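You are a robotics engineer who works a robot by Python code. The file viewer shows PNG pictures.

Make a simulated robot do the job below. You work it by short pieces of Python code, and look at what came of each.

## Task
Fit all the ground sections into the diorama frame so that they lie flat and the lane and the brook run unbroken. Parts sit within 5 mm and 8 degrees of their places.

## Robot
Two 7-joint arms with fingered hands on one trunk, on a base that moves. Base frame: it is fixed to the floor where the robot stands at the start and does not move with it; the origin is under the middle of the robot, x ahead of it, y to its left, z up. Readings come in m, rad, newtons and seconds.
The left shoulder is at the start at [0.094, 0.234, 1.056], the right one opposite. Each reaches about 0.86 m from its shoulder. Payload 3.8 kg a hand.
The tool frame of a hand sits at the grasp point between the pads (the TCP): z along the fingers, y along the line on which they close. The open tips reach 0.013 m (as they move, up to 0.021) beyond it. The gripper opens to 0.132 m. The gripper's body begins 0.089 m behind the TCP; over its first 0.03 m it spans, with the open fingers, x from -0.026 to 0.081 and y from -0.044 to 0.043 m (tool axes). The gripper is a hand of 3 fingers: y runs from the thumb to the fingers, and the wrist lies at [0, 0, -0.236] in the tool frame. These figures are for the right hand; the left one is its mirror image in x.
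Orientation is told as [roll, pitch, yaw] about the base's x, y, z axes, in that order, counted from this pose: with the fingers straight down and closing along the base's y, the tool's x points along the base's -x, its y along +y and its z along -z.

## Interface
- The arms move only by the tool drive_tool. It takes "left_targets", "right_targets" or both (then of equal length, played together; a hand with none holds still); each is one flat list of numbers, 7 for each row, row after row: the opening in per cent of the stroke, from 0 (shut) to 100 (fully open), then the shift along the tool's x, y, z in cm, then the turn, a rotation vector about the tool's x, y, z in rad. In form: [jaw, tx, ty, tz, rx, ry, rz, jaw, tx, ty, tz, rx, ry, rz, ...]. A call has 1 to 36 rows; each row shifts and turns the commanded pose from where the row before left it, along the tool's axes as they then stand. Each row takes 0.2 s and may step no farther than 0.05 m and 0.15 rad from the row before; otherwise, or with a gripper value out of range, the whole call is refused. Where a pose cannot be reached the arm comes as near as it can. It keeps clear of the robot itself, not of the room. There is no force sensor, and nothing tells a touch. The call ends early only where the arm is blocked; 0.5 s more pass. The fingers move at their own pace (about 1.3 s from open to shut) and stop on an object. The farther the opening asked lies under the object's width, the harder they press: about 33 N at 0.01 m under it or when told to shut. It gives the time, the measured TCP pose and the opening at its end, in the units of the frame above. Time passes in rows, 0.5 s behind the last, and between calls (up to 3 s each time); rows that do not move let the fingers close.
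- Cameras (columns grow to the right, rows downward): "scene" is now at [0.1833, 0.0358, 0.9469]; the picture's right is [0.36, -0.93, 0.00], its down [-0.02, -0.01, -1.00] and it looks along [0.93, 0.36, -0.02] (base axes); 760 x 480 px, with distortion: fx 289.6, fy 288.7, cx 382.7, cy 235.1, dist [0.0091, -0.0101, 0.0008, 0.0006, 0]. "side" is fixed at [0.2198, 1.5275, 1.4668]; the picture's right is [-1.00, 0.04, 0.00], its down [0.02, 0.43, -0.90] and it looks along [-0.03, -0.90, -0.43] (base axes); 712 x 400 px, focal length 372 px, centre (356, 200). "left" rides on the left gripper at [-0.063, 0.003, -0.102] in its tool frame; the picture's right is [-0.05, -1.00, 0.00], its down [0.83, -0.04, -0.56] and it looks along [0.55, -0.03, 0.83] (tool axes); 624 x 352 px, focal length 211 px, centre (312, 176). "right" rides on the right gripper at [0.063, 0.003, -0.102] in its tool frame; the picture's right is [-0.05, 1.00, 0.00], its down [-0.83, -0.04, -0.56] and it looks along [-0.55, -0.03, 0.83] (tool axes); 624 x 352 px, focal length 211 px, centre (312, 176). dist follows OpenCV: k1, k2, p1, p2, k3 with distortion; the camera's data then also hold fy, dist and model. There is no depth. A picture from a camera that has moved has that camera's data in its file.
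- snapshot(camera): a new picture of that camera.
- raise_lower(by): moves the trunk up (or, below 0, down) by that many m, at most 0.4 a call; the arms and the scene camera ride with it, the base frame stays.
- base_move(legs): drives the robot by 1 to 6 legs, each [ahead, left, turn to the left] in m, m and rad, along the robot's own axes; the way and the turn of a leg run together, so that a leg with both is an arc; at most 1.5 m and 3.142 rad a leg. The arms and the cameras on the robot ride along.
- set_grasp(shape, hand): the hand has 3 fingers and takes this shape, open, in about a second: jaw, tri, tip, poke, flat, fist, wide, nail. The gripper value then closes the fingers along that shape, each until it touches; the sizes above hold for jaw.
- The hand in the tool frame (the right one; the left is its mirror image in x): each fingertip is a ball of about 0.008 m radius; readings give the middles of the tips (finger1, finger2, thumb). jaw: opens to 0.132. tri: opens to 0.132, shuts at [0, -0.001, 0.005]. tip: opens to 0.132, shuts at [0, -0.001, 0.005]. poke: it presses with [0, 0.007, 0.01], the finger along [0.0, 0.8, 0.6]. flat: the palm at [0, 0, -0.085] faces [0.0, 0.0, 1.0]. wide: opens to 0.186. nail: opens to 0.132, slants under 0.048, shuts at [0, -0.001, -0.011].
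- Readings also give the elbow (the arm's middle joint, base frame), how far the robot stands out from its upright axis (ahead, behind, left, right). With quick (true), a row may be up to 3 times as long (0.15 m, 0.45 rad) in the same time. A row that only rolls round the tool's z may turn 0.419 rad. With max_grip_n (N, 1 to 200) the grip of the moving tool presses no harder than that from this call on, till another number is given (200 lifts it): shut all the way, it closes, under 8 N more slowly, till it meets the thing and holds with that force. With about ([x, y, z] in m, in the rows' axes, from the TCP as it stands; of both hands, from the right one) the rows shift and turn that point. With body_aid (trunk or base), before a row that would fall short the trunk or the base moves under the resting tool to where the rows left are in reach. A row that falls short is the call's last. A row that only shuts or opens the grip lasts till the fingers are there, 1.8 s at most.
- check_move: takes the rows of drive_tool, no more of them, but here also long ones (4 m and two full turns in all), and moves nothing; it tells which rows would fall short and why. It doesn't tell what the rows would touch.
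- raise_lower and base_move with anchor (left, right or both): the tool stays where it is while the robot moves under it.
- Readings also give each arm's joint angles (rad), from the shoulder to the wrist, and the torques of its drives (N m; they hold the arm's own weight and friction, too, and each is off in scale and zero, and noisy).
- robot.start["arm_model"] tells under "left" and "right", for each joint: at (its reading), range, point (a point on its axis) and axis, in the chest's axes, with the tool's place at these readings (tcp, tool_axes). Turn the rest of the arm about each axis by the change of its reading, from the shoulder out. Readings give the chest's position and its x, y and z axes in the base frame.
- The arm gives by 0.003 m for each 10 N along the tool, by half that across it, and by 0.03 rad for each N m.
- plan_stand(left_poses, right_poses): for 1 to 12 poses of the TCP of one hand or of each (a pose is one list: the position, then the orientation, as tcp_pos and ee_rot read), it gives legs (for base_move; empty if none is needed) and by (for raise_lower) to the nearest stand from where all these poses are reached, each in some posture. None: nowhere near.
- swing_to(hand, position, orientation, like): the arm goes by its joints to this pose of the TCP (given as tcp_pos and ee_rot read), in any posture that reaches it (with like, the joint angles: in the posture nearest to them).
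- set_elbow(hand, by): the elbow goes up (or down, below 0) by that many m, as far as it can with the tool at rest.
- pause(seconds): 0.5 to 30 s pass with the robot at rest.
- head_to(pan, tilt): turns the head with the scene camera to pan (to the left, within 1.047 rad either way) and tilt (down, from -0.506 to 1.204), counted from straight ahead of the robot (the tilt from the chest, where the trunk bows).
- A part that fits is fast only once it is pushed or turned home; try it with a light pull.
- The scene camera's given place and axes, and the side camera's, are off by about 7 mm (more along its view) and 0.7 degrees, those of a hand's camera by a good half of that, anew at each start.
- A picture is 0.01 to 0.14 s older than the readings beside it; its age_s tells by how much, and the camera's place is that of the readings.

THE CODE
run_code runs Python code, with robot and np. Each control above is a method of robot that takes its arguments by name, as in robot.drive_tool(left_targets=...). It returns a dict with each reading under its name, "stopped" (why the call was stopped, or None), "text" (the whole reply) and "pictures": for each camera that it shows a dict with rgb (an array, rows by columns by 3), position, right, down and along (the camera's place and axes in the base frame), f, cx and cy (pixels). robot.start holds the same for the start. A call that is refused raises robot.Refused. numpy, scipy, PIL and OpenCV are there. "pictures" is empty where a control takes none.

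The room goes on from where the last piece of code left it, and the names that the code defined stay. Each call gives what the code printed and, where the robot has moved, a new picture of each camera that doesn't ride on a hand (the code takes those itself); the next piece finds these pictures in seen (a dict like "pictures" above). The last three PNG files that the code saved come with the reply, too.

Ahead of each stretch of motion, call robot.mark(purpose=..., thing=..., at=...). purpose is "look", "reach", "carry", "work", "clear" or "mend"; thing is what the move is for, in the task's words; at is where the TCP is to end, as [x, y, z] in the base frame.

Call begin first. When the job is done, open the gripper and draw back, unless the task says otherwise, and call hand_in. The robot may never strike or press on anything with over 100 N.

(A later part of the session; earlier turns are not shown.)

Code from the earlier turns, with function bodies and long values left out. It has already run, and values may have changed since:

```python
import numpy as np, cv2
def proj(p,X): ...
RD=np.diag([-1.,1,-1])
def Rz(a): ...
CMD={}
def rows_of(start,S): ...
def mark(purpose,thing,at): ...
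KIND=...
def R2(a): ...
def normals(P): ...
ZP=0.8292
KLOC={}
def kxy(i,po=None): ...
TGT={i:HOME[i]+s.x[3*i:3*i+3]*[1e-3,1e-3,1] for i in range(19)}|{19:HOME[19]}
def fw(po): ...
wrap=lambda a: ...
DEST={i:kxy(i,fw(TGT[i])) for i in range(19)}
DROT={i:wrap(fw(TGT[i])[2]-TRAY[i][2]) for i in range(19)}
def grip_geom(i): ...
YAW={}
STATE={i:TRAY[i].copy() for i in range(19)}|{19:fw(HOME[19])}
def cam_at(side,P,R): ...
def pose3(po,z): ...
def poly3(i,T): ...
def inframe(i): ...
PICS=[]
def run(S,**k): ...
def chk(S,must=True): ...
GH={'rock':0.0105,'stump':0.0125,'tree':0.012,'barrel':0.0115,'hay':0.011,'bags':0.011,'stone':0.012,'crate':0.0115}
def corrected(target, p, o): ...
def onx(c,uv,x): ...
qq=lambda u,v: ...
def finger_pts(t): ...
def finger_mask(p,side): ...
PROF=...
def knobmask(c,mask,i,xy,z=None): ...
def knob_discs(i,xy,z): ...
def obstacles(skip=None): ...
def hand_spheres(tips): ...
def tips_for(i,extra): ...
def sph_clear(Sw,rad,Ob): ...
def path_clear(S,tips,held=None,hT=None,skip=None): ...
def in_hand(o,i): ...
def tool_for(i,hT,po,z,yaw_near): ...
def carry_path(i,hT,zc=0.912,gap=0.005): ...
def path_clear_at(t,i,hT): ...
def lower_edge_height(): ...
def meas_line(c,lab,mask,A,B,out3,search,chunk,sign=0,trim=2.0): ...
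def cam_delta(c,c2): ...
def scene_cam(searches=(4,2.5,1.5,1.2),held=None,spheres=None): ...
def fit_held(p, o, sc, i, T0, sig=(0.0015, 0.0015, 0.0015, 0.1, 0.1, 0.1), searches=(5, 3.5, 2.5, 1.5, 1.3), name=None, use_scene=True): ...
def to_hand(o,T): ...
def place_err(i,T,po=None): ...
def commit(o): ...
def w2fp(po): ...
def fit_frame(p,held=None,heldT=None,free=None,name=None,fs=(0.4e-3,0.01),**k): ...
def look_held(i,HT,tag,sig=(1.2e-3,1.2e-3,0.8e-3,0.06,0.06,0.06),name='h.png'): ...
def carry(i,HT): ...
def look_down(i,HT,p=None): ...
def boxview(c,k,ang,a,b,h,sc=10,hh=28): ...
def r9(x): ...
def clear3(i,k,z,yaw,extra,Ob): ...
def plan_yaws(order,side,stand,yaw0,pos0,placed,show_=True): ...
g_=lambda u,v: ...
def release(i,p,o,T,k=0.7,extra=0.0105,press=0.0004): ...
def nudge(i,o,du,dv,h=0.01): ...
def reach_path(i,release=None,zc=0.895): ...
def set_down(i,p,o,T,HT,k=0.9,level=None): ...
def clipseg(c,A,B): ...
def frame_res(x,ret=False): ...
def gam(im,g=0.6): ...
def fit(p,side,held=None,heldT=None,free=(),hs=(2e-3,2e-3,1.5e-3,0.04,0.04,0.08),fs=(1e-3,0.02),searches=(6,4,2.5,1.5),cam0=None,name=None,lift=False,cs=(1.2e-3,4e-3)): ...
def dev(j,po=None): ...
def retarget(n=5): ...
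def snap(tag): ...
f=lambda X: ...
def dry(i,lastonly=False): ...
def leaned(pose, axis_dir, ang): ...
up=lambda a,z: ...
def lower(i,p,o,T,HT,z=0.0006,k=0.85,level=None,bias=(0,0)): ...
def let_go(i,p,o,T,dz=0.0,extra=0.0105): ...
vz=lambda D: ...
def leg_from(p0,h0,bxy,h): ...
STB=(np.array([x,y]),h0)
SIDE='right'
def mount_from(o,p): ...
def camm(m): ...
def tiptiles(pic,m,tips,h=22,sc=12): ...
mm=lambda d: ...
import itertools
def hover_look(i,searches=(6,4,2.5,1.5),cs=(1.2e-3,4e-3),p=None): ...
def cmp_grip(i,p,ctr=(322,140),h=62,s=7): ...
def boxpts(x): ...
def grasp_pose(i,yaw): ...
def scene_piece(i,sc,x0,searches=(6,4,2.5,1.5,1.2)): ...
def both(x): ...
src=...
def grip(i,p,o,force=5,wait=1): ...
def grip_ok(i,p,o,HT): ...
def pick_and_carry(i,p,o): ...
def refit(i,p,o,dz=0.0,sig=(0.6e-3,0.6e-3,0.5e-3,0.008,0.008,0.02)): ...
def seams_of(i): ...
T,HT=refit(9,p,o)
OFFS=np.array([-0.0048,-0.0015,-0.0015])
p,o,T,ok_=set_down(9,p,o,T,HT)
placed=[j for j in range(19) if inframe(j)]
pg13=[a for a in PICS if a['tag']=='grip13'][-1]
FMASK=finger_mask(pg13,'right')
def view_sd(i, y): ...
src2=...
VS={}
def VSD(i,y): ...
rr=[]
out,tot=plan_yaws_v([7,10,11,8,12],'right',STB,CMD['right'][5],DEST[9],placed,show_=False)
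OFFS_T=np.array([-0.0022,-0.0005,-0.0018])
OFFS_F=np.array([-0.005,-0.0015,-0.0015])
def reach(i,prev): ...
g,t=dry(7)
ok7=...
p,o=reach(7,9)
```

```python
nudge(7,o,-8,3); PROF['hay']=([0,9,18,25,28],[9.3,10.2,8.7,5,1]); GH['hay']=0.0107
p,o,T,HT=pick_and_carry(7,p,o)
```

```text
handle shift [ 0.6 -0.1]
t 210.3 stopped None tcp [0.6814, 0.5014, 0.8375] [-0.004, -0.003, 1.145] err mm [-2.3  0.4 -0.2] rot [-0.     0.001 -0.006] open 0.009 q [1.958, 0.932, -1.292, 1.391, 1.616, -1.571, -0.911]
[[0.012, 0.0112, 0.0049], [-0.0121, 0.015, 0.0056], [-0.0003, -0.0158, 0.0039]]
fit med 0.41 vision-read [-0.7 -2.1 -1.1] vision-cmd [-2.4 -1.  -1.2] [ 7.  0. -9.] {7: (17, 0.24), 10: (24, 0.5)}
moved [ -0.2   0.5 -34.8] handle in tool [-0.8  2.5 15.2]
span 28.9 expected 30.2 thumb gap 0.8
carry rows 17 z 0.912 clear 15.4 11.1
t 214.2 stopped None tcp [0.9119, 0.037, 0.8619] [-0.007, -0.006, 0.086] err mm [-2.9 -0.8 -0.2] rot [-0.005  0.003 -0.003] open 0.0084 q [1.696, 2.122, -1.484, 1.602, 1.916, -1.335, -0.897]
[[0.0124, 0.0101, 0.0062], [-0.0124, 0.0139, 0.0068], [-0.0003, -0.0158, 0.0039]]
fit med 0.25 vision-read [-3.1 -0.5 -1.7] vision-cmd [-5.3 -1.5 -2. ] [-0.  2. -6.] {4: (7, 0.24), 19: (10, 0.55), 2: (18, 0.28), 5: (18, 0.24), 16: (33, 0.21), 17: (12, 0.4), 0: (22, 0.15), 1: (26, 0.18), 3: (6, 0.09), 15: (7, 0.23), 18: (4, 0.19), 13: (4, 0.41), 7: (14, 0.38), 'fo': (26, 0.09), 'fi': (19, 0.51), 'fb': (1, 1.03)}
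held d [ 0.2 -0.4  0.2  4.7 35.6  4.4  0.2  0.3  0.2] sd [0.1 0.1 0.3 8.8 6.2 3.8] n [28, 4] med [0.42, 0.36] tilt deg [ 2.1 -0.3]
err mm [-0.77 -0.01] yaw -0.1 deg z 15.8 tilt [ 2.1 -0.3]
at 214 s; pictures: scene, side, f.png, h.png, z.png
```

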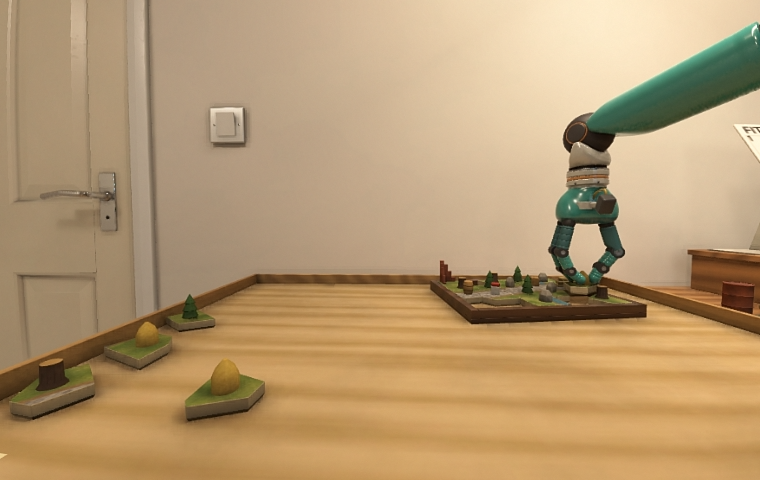

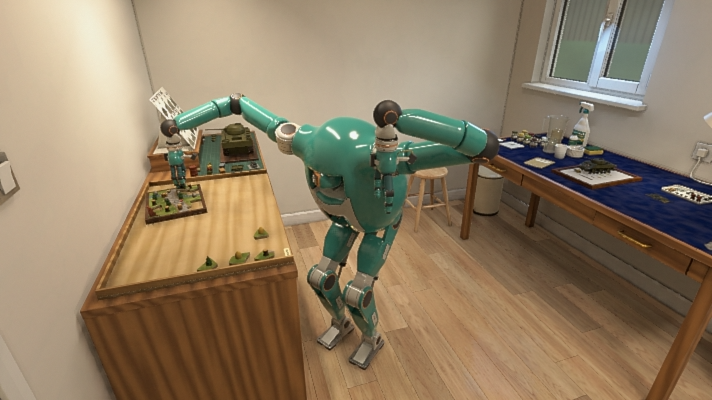

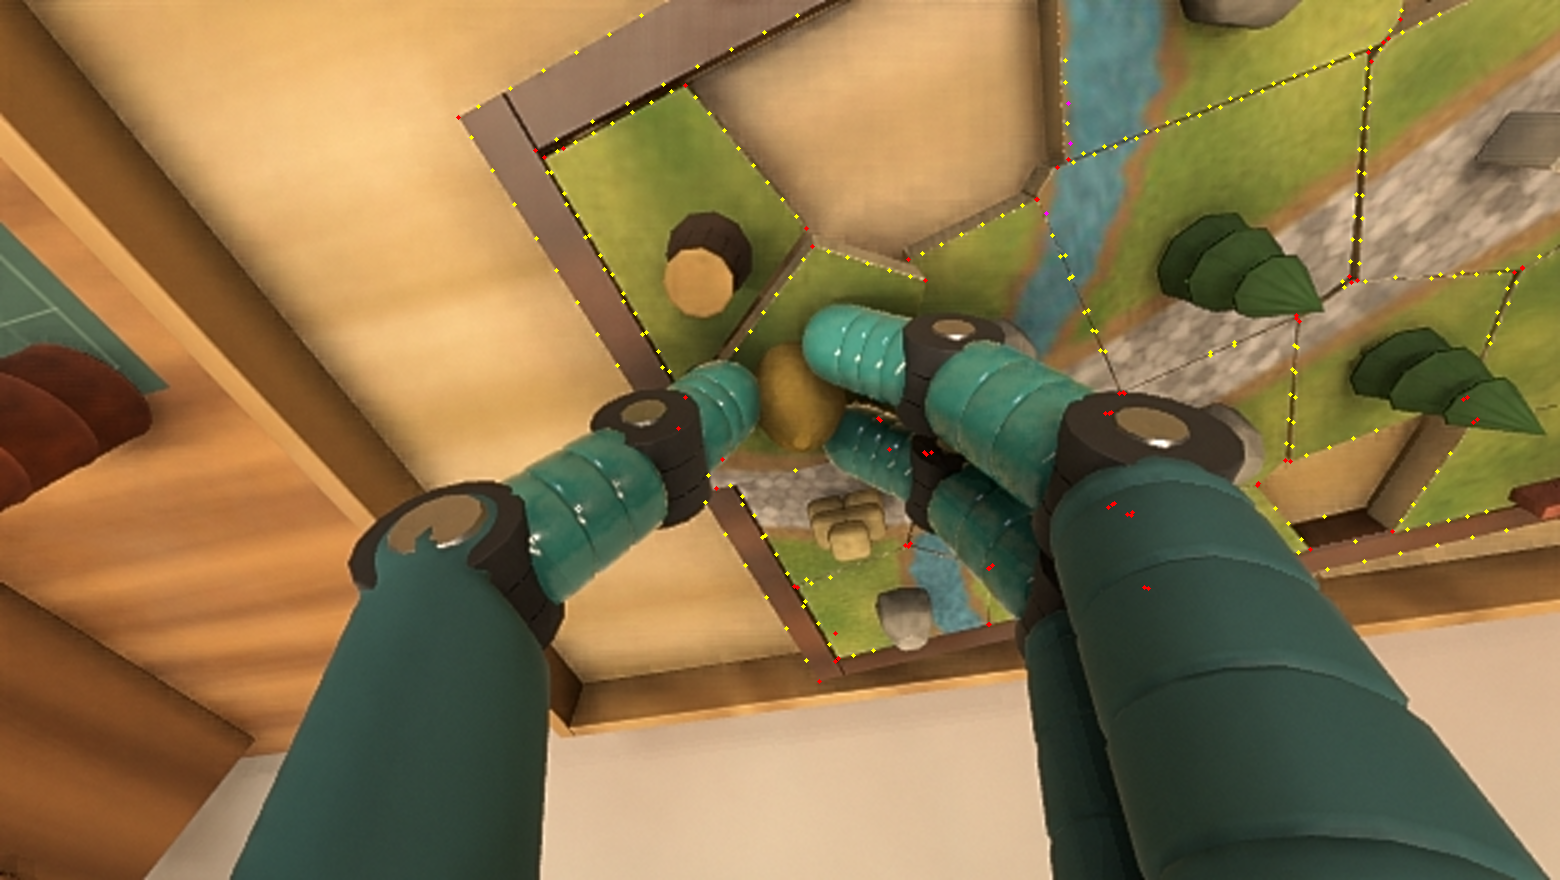

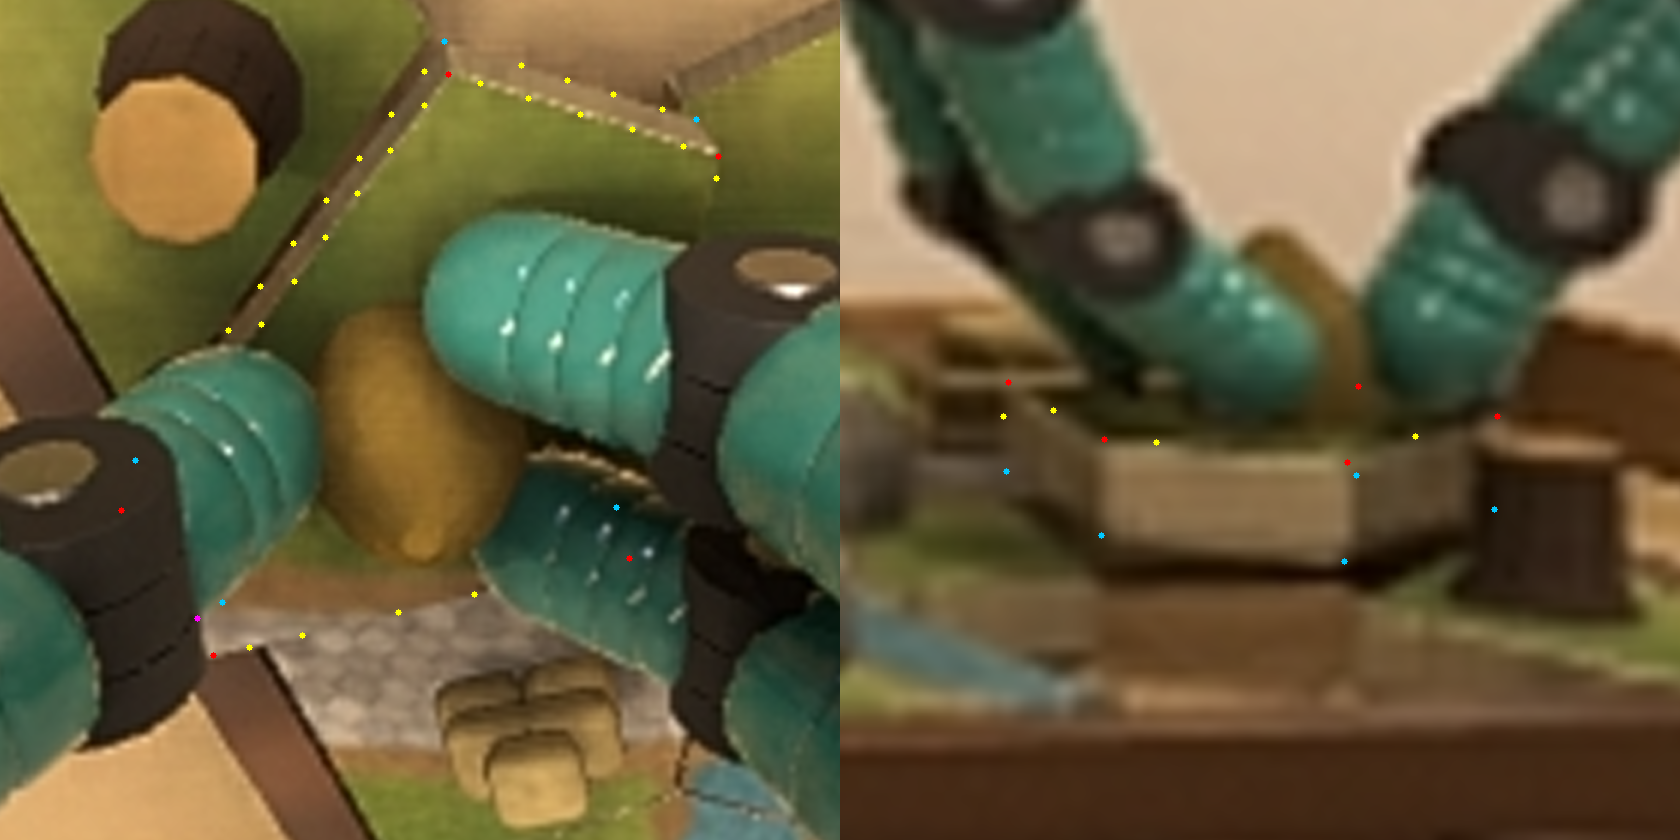

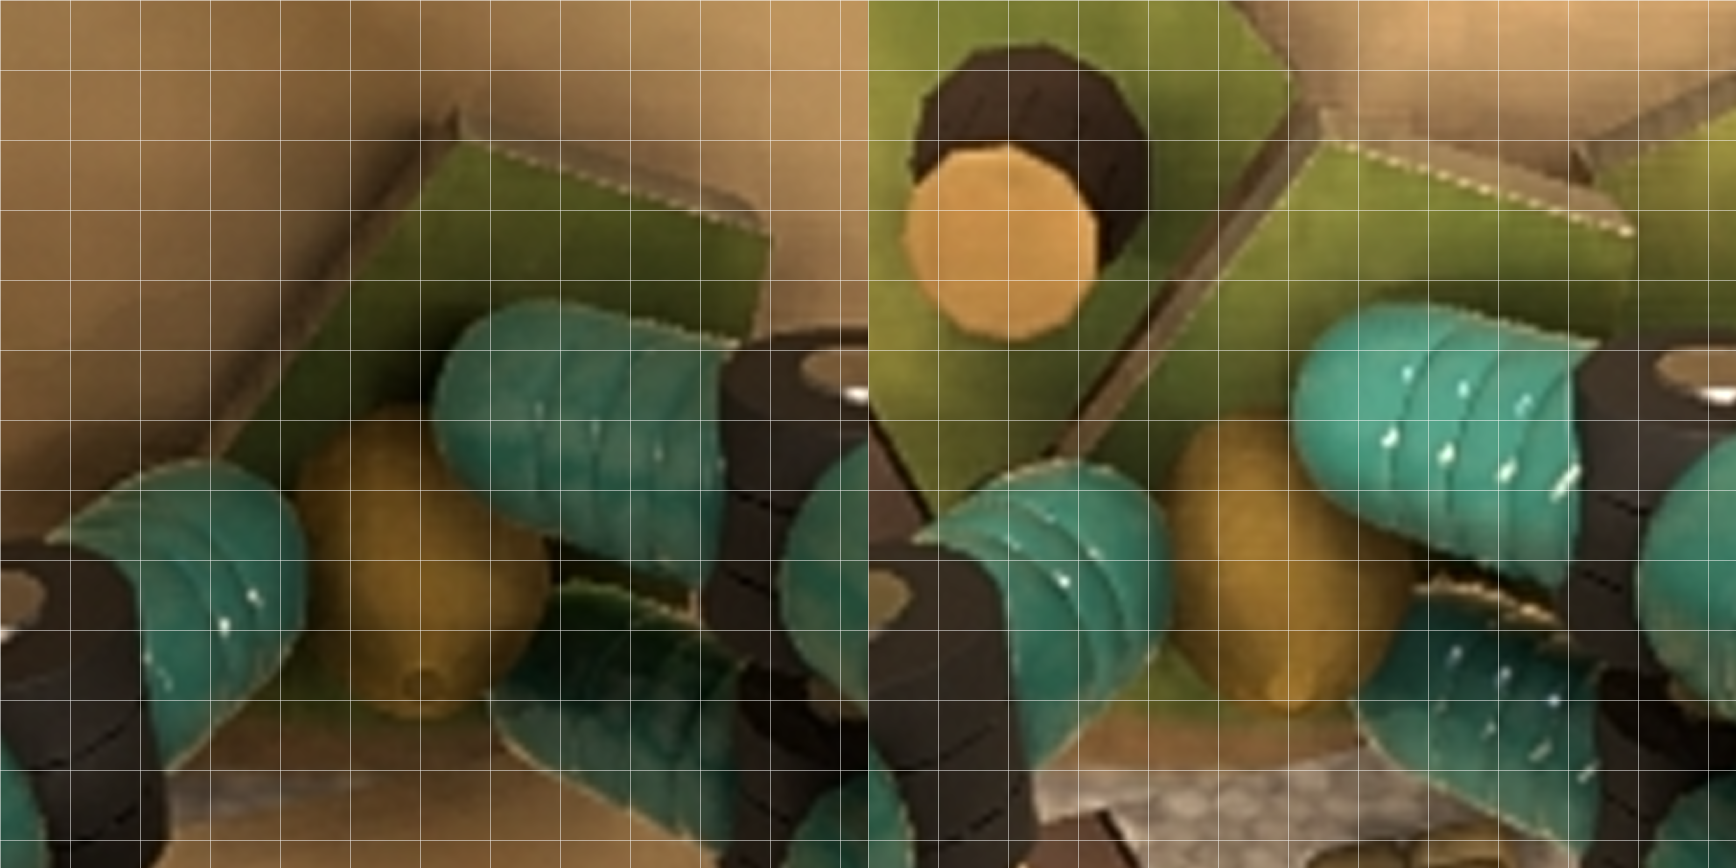

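```python
T,HT=refit(7,p,o)
p,o,T,ok_=set_down(7,p,o,T,HT); print(dev(7))
```

```text
as gripped err mm [-0.29  0.11] yaw -0.4 deg z 15.7 tilt [0.1 0. ]
held d [ 0.2 -0.4 -0.2  1.3 21.1 -0.8  0.2  0.3  0.5] sd [0.1 0.1 0.3 5.9 5.  3.6] n [27, 4] med [0.39, 0.67] tilt deg [ 1.3 -0.1]
err mm [-0.59 -0.17] yaw -0.4 deg z 15.4 tilt [ 1.3 -0.1]
tightest seams [((7, 17), [-0.2, 0.1]), ((6, 12), [-0.2, 0.5]), ((7, -4), [-0.1, 0.0]), ((2, 11), [-0.0, 0.3]), ((10, -2), [-0.0, 0.1])]
t 215.2 stopped None tcp [0.9121, 0.0367, 0.8456] [-0.005, -0.006, 0.093] err mm [-3.  -1.2 -1.1] rot [-0.003  0.003 -0.006] open 0.009 q [1.677, 2.114, -1.508, 1.609, 1.918, -1.292, -0.904]
[[0.0114, 0.0121, 0.0045], [-0.0124, 0.0139, 0.0068], [-0.0003, -0.0158, 0.0039]]
fit med 0.24 vision-read [-2.4 -0.7 -0.3] vision-cmd [-5.7 -1.3 -1.1] [-1.  3. -8.] {4: (7, 0.11), 19: (10, 0.52), 2: (13, 0.09), 5: (17, 0.23), 16: (33, 0.15), 17: (11, 0.58), 0: (26, 0.17), 1: (31, 0.39), 3: (14, 0.18), 15: (7, 0.13), 18: (4, 0.14), 7: (14, 0.39), 'fo': (25, 0.26), 'fi': (19, 0.49), 'fb': (1, 1.36)}
in hand [ 0.   0.3 -0.1 -2.2 -6.3  9.5] err mm [-0.23  0.63] yaw -0.6 deg z 1.0 tilt [ 1.  -0.2] others {2: [0.2, 0.1, -1.1], 17: [0.0, 0.2, -3.0], 3: [0.5, 0.1, 2.9]}
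t 216.7 stopped None tcp [0.9109, 0.0366, 0.8456] [-0.005, -0.006, 0.093] err mm [-4.5 -0.9  0.2] rot [-0.003  0.003 -0.006] open 0.0198 q [1.676, 2.11, -1.511, 1.607, 1.918, -1.286, -0.906]
[[0.0127, 0.019, 0.0052], [-0.0115, 0.0183, 0.0049], [0.0001, -0.019, 0.0045]]
fit med 0.22 vision-read [-1.7 -1.2 -1.1] vision-cmd [-5.4 -0.8 -1.3] [-1.  2. -8.] {4: (2, 0.03), 19: (10, 0.68), 2: (10, 0.07), 5: (18, 0.17), 16: (30, 0.13), 17: (8, 0.27), 0: (24, 0.15), 1: (33, 0.33), 3: (15, 0.19), 15: (6, 0.11), 7: (13, 0.13), 'fo': (24, 0.17), 'fi': (21, 0.43), 'fb': (1, 1.32)}
rest err mm [0.66 0.27] yaw -0.9 deg z 0.0 tilt [0. 0.]
tightest seams [((6, 12), [-0.2, 0.5]), ((2, 11), [-0.1, 0.1]), ((11, -1), [-0.1, 0.2]), ((12, -2), [0.0, 0.2]), ((8, -2), [0.2, 0.6])]
[0.3, -0.2, -0.7]
at 217 s; pictures: scene, side, h.png, f.png, r.png
```

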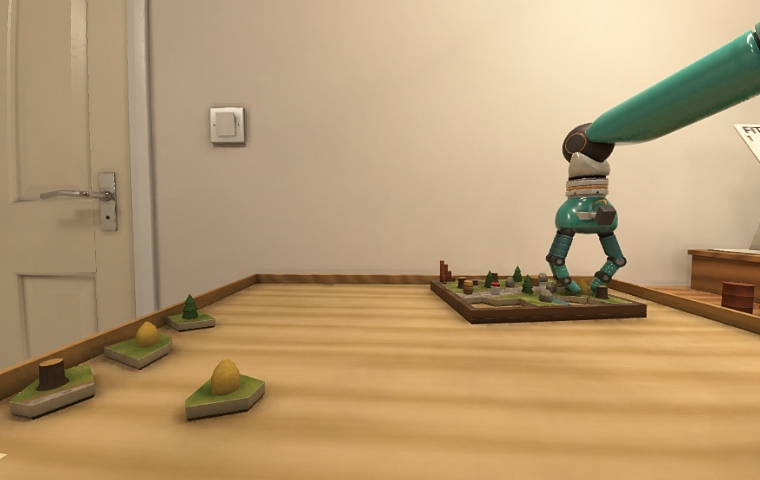

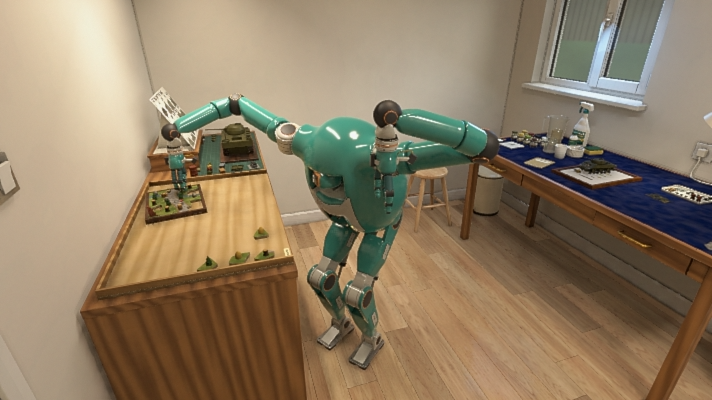

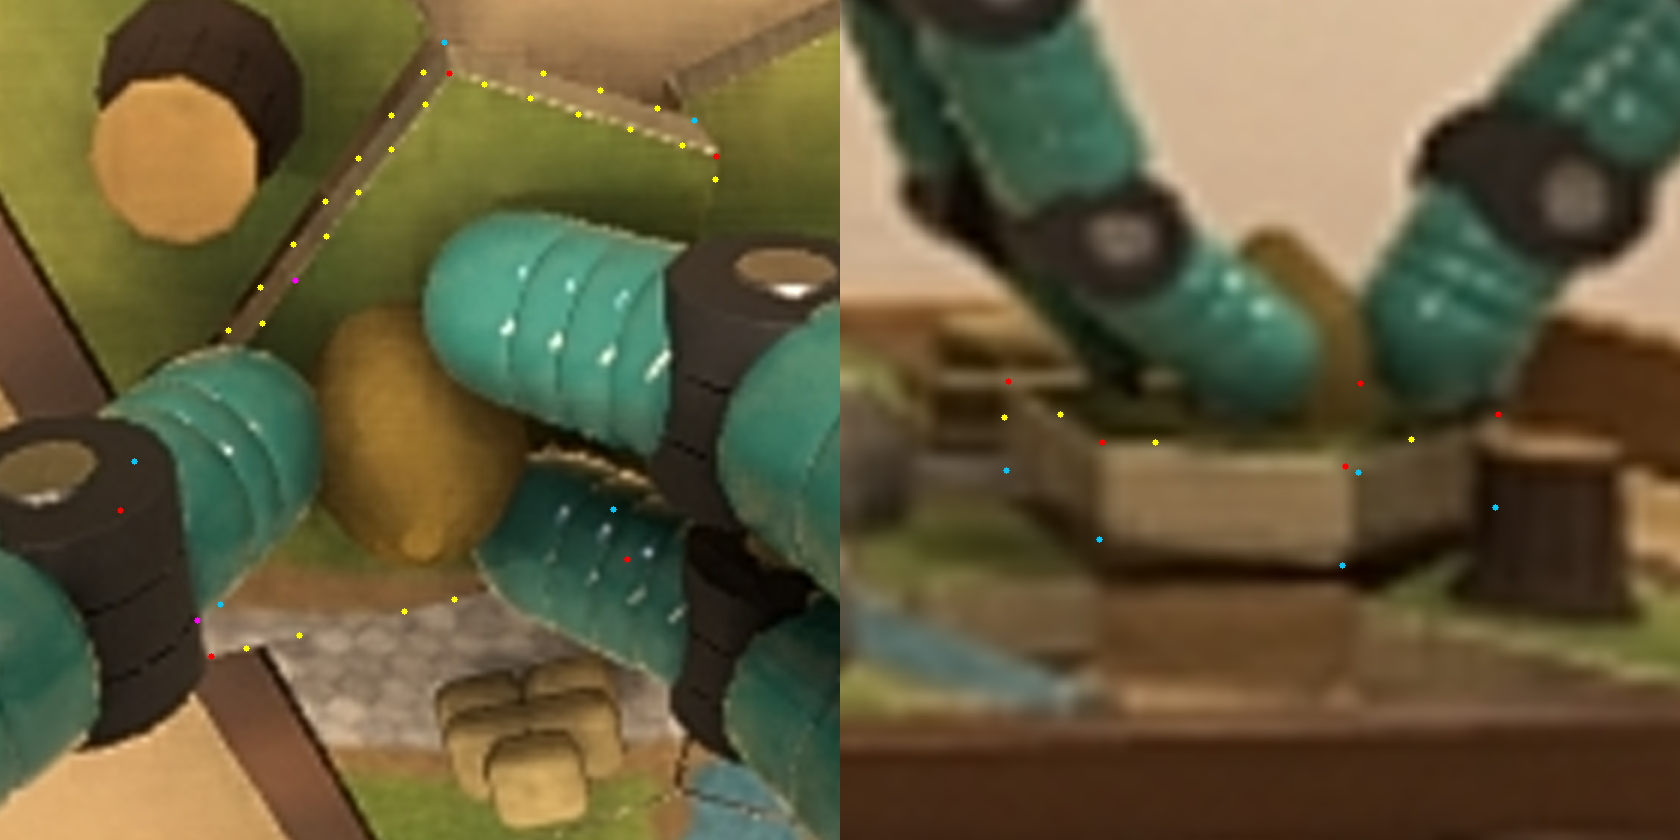

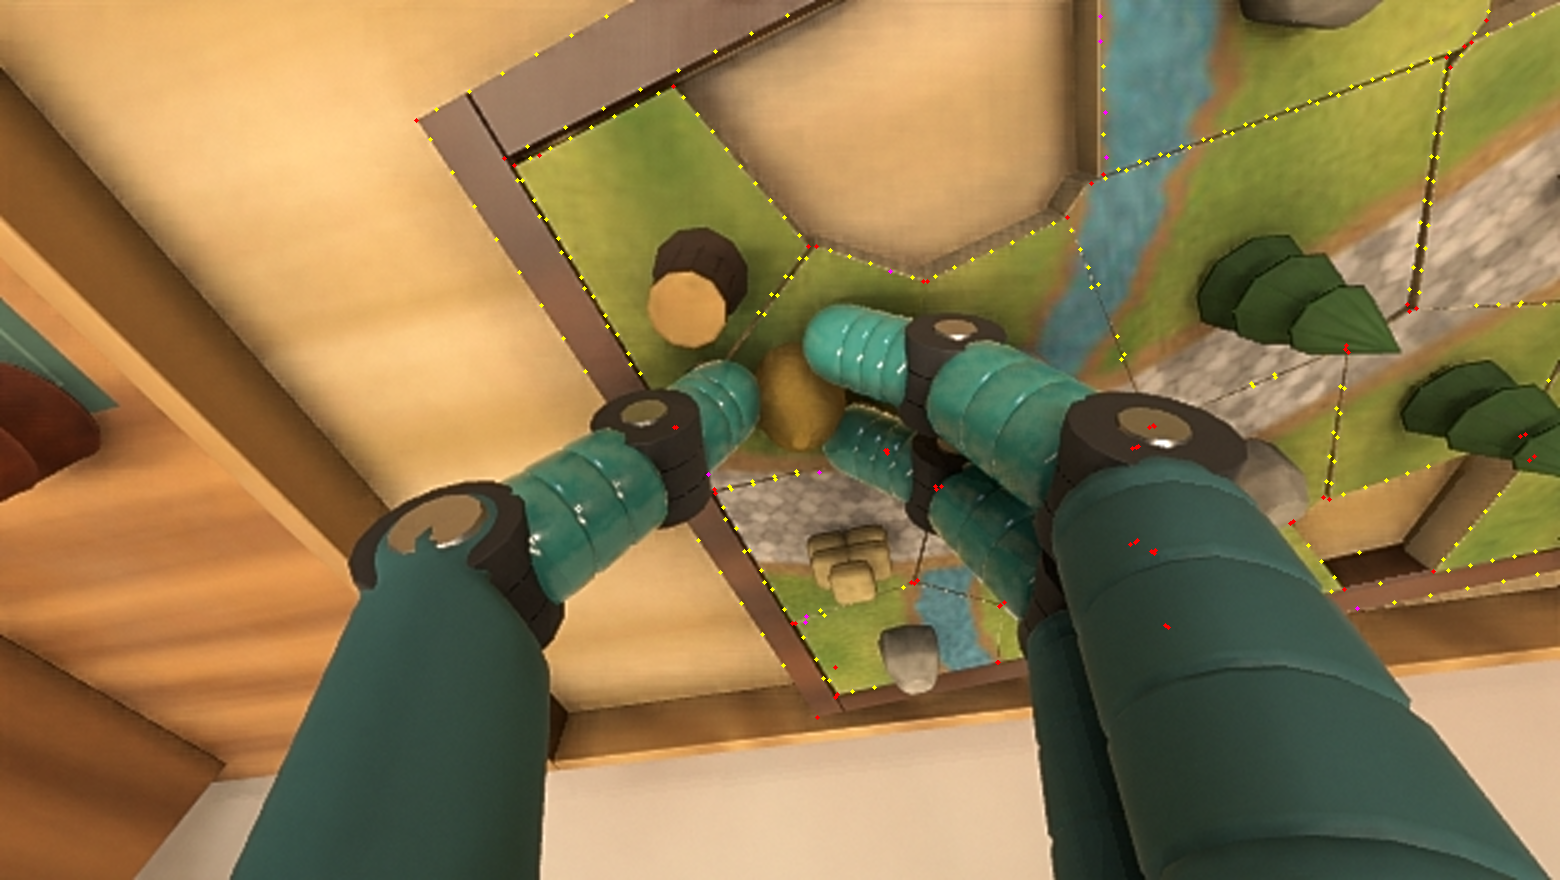

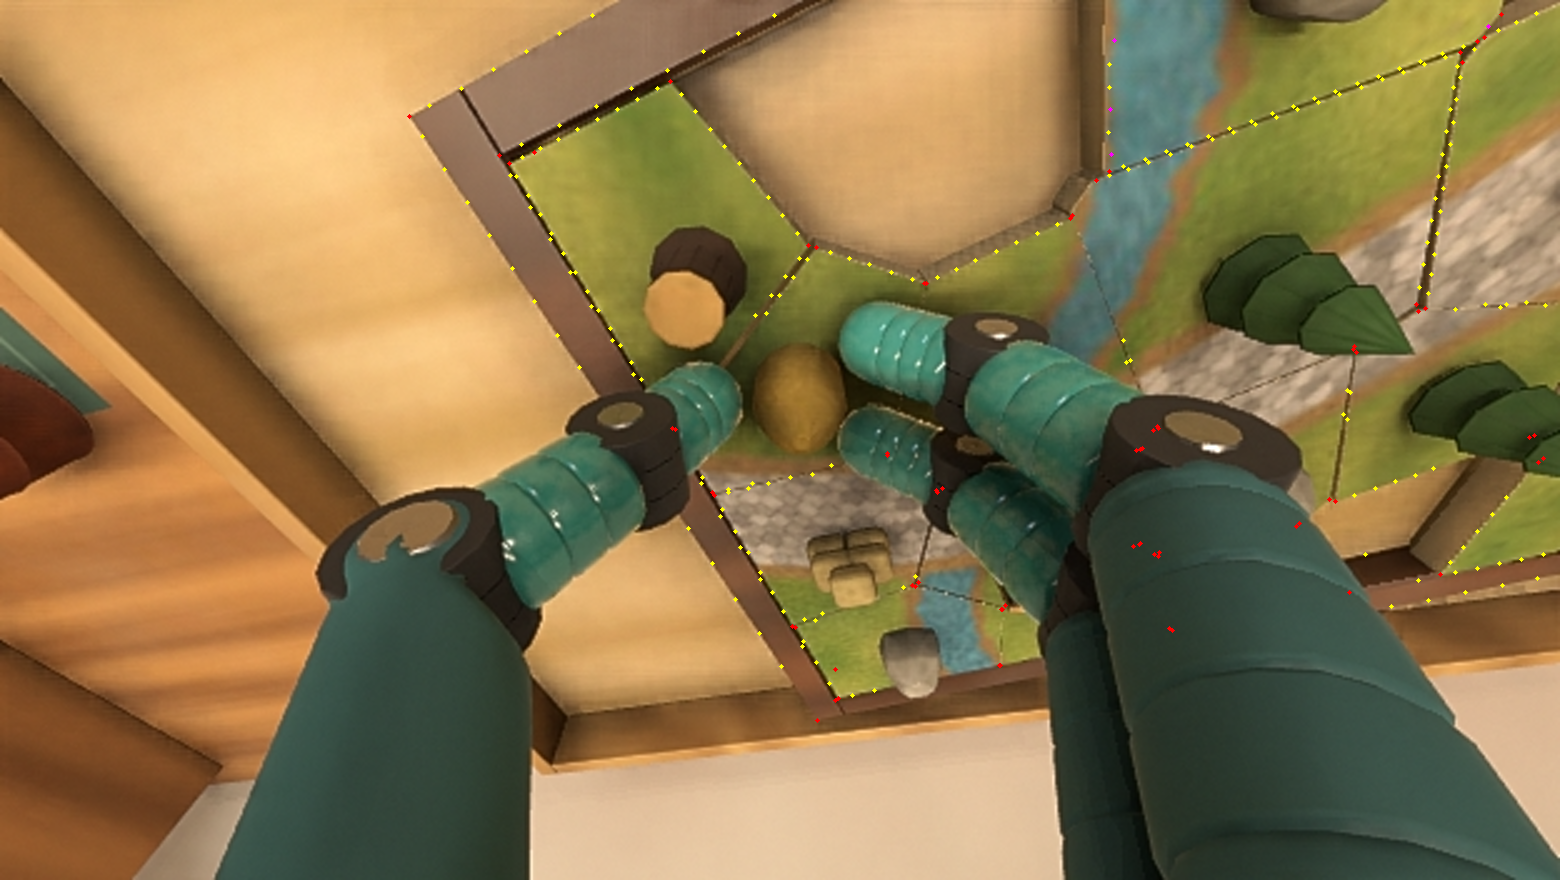

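```python
def dry_ok(i):
    g=grasp_pose(i,YAW[i]-DROT[i]); g[:3]-=OFFS_T
    po=fw(TGT[i]); k=po[:2]+R2(po[2])@KLOC[i]; d=grip_geom(i)[2]; y=YAW[i]
    t=np.r_[k-d*np.array([-np.sin(y),np.cos(y)]),ZP+GH[KIND[i]]+0.0045,0,0,y]; t[:3]-=OFFS_F
    up=lambda a,z:np.r_[a[:2],z,a[3:6],0]; mid=lambda a,b:(a+b)/2
    W_=np.array([up(CMD[SIDE],0.895),up(mid(CMD[SIDE],g),0.895),up(g,0.895),np.r_[g,0],up(g,0.912),up(mid(g,t),0.912),up(t,0.912),np.r_[t,0],np.r_[t+[0,0,0,0,0,0.12],0],np.r_[t-[0,0,0,0,0,0.12],0]])
    r=robot.check_move(**{SIDE+'_targets':rows_of(CMD[SIDE],W_)}); print(i,r['text'].split('\n')[0][:300]); return 'every row is in reach' in r['text']
assert dry_ok(10)
i=10; p,o=reach(10,7)
```

```text
10 every row is in reach
reach rows 18 z 0.895 clear 13.2
t 220.6 stopped None tcp [0.5483, 0.5496, 0.8688] [-0.002, -0.004, -0.312] err mm [-2.7  0.7 -0.3] rot [-0.003 -0.003  0.001] open 0.0327 q [2.101, 0.682, -1.321, 1.384, 1.672, -1.602, 0.817]
fit med 0.37 vision-read [ 0.2 -1.9 -2. ] vision-cmd [-2. -1. -2.] [-1. -3. -3.] {8: (4, 0.7), 10: (24, 0.31), 11: (19, 0.33), 12: (20, 0.62), 'fo': (2, 0.52), 'fi': (1, 1.15)}
section off by [ 0.3 -0.  -2.8]
at 221 s; pictures: scene, side, f.png, k.png
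```

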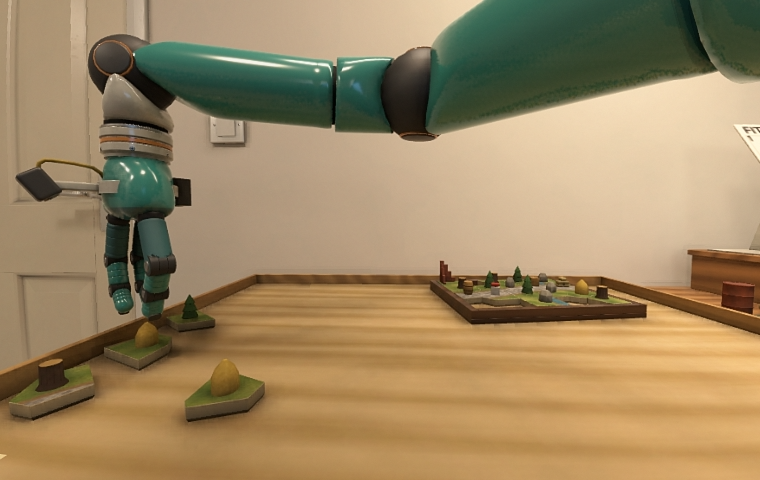

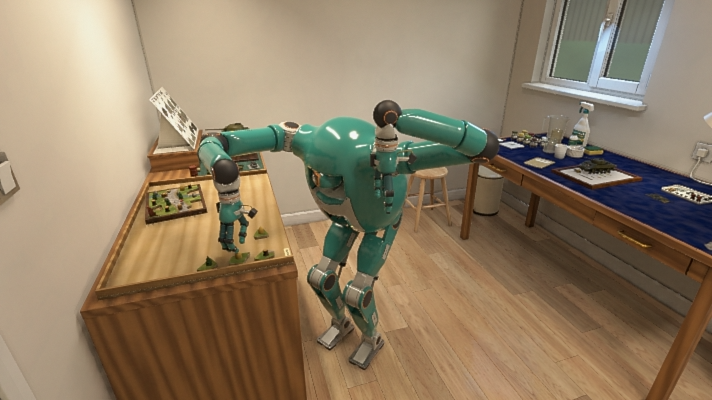

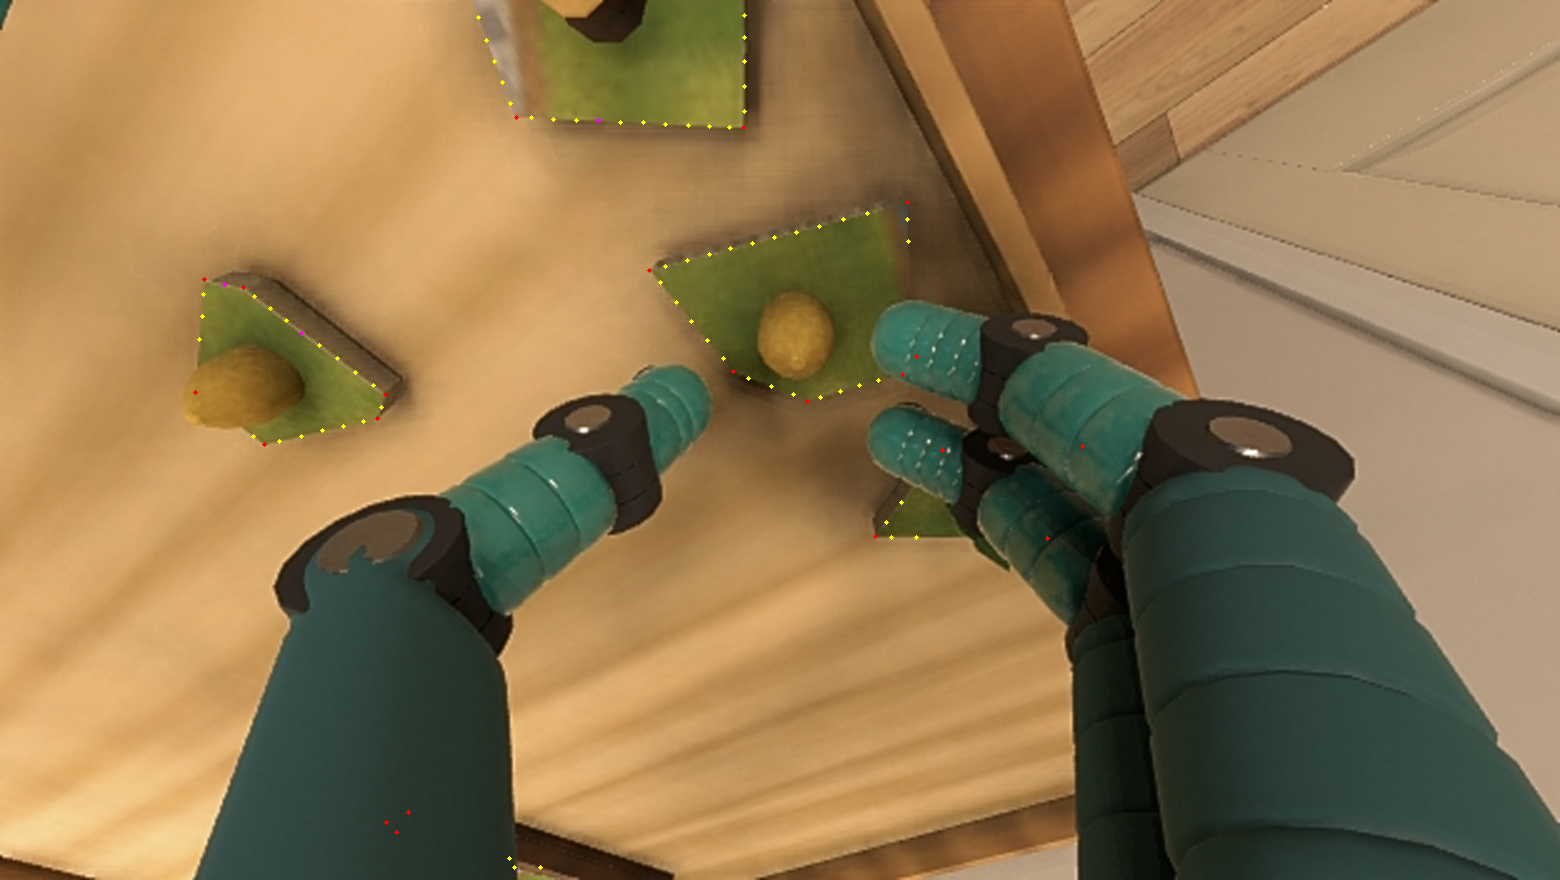

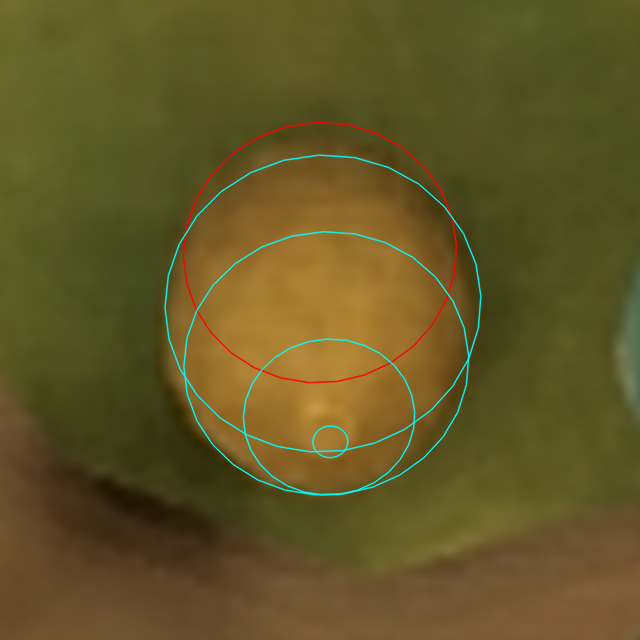

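```python
nudge(10,o,-4,11)
p,o,T,HT=pick_and_carry(10,p,o)
```

```text
handle shift [ 0.6 -0.5]
t 223.1 stopped None tcp [0.5485, 0.549, 0.8369] [0.0, -0.002, -0.312] err mm [-3.2  0.2 -1.2] rot [-0.002 -0.005 -0.003] open 0.0111 q [2.063, 0.679, -1.356, 1.396, 1.644, -1.546, 0.819]
[[0.0115, 0.0128, 0.005], [-0.0114, 0.0136, 0.0051], [0.0002, -0.0152, 0.0038]]
fit med 0.56 vision-read [ 0.8 -1.5 -0.5] vision-cmd [-1.7 -1.3 -1.7] [-1. -6. -6.] {8: (4, 0.25), 10: (22, 0.39), 11: (24, 0.68), 12: (24, 0.59)}
moved [ 0.2 -0.3  3.9] handle in tool [ 0.1  1.8 15.1]
span 28.4 expected 30.2 thumb gap -0.5
carry rows 19 z 0.912 clear 14.9 11.1
t 227.3 stopped None tcp [0.8657, 0.0536, 0.8617] [0.001, 0.003, 0.211] err mm [-3.9 -0.7 -0.3] rot [-0.001  0.006 -0.005] open 0.0002 q [1.717, 2.185, -1.475, 1.801, 1.899, -1.325, -0.883]
[[0.0127, 0.0023, 0.0051], [-0.0112, 0.0024, 0.0047], [-0.0002, -0.0061, 0.003]]
fit med 0.28 vision-read [-1.9 -0.9 -0.9] vision-cmd [-5.5 -0.6 -1.2] [-0.  7. -8.] {19: (1, 0.86), 2: (4, 0.2), 5: (19, 0.21), 16: (6, 0.13), 17: (2, 0.54), 0: (27, 0.23), 6: (13, 0.49), 1: (12, 0.05), 3: (12, 0.17), 15: (9, 0.22), 14: (2, 0.88), 13: (16, 0.7), 9: (6, 0.21), 7: (1, 0.58), 10: (1, 0.08), 'fo': (14, 0.37), 'fi': (3, 0.44), 'fb': (1, 0.51)}
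held d [ -1.2  -1.1   0.4 -63.8  57.6  -1.7   0.1  -0.2   0.4] sd [ 0.4  0.7  0.5 14.  19.3  5.3] n [15, 7] med [0.17, 0.77] tilt deg [3.7 3.7]
err mm [-2.98  0.02] yaw -0.7 deg z 17.0 tilt [3.7 3.7]
at 227 s; pictures: scene, side, f.png, h.png, z.png
```

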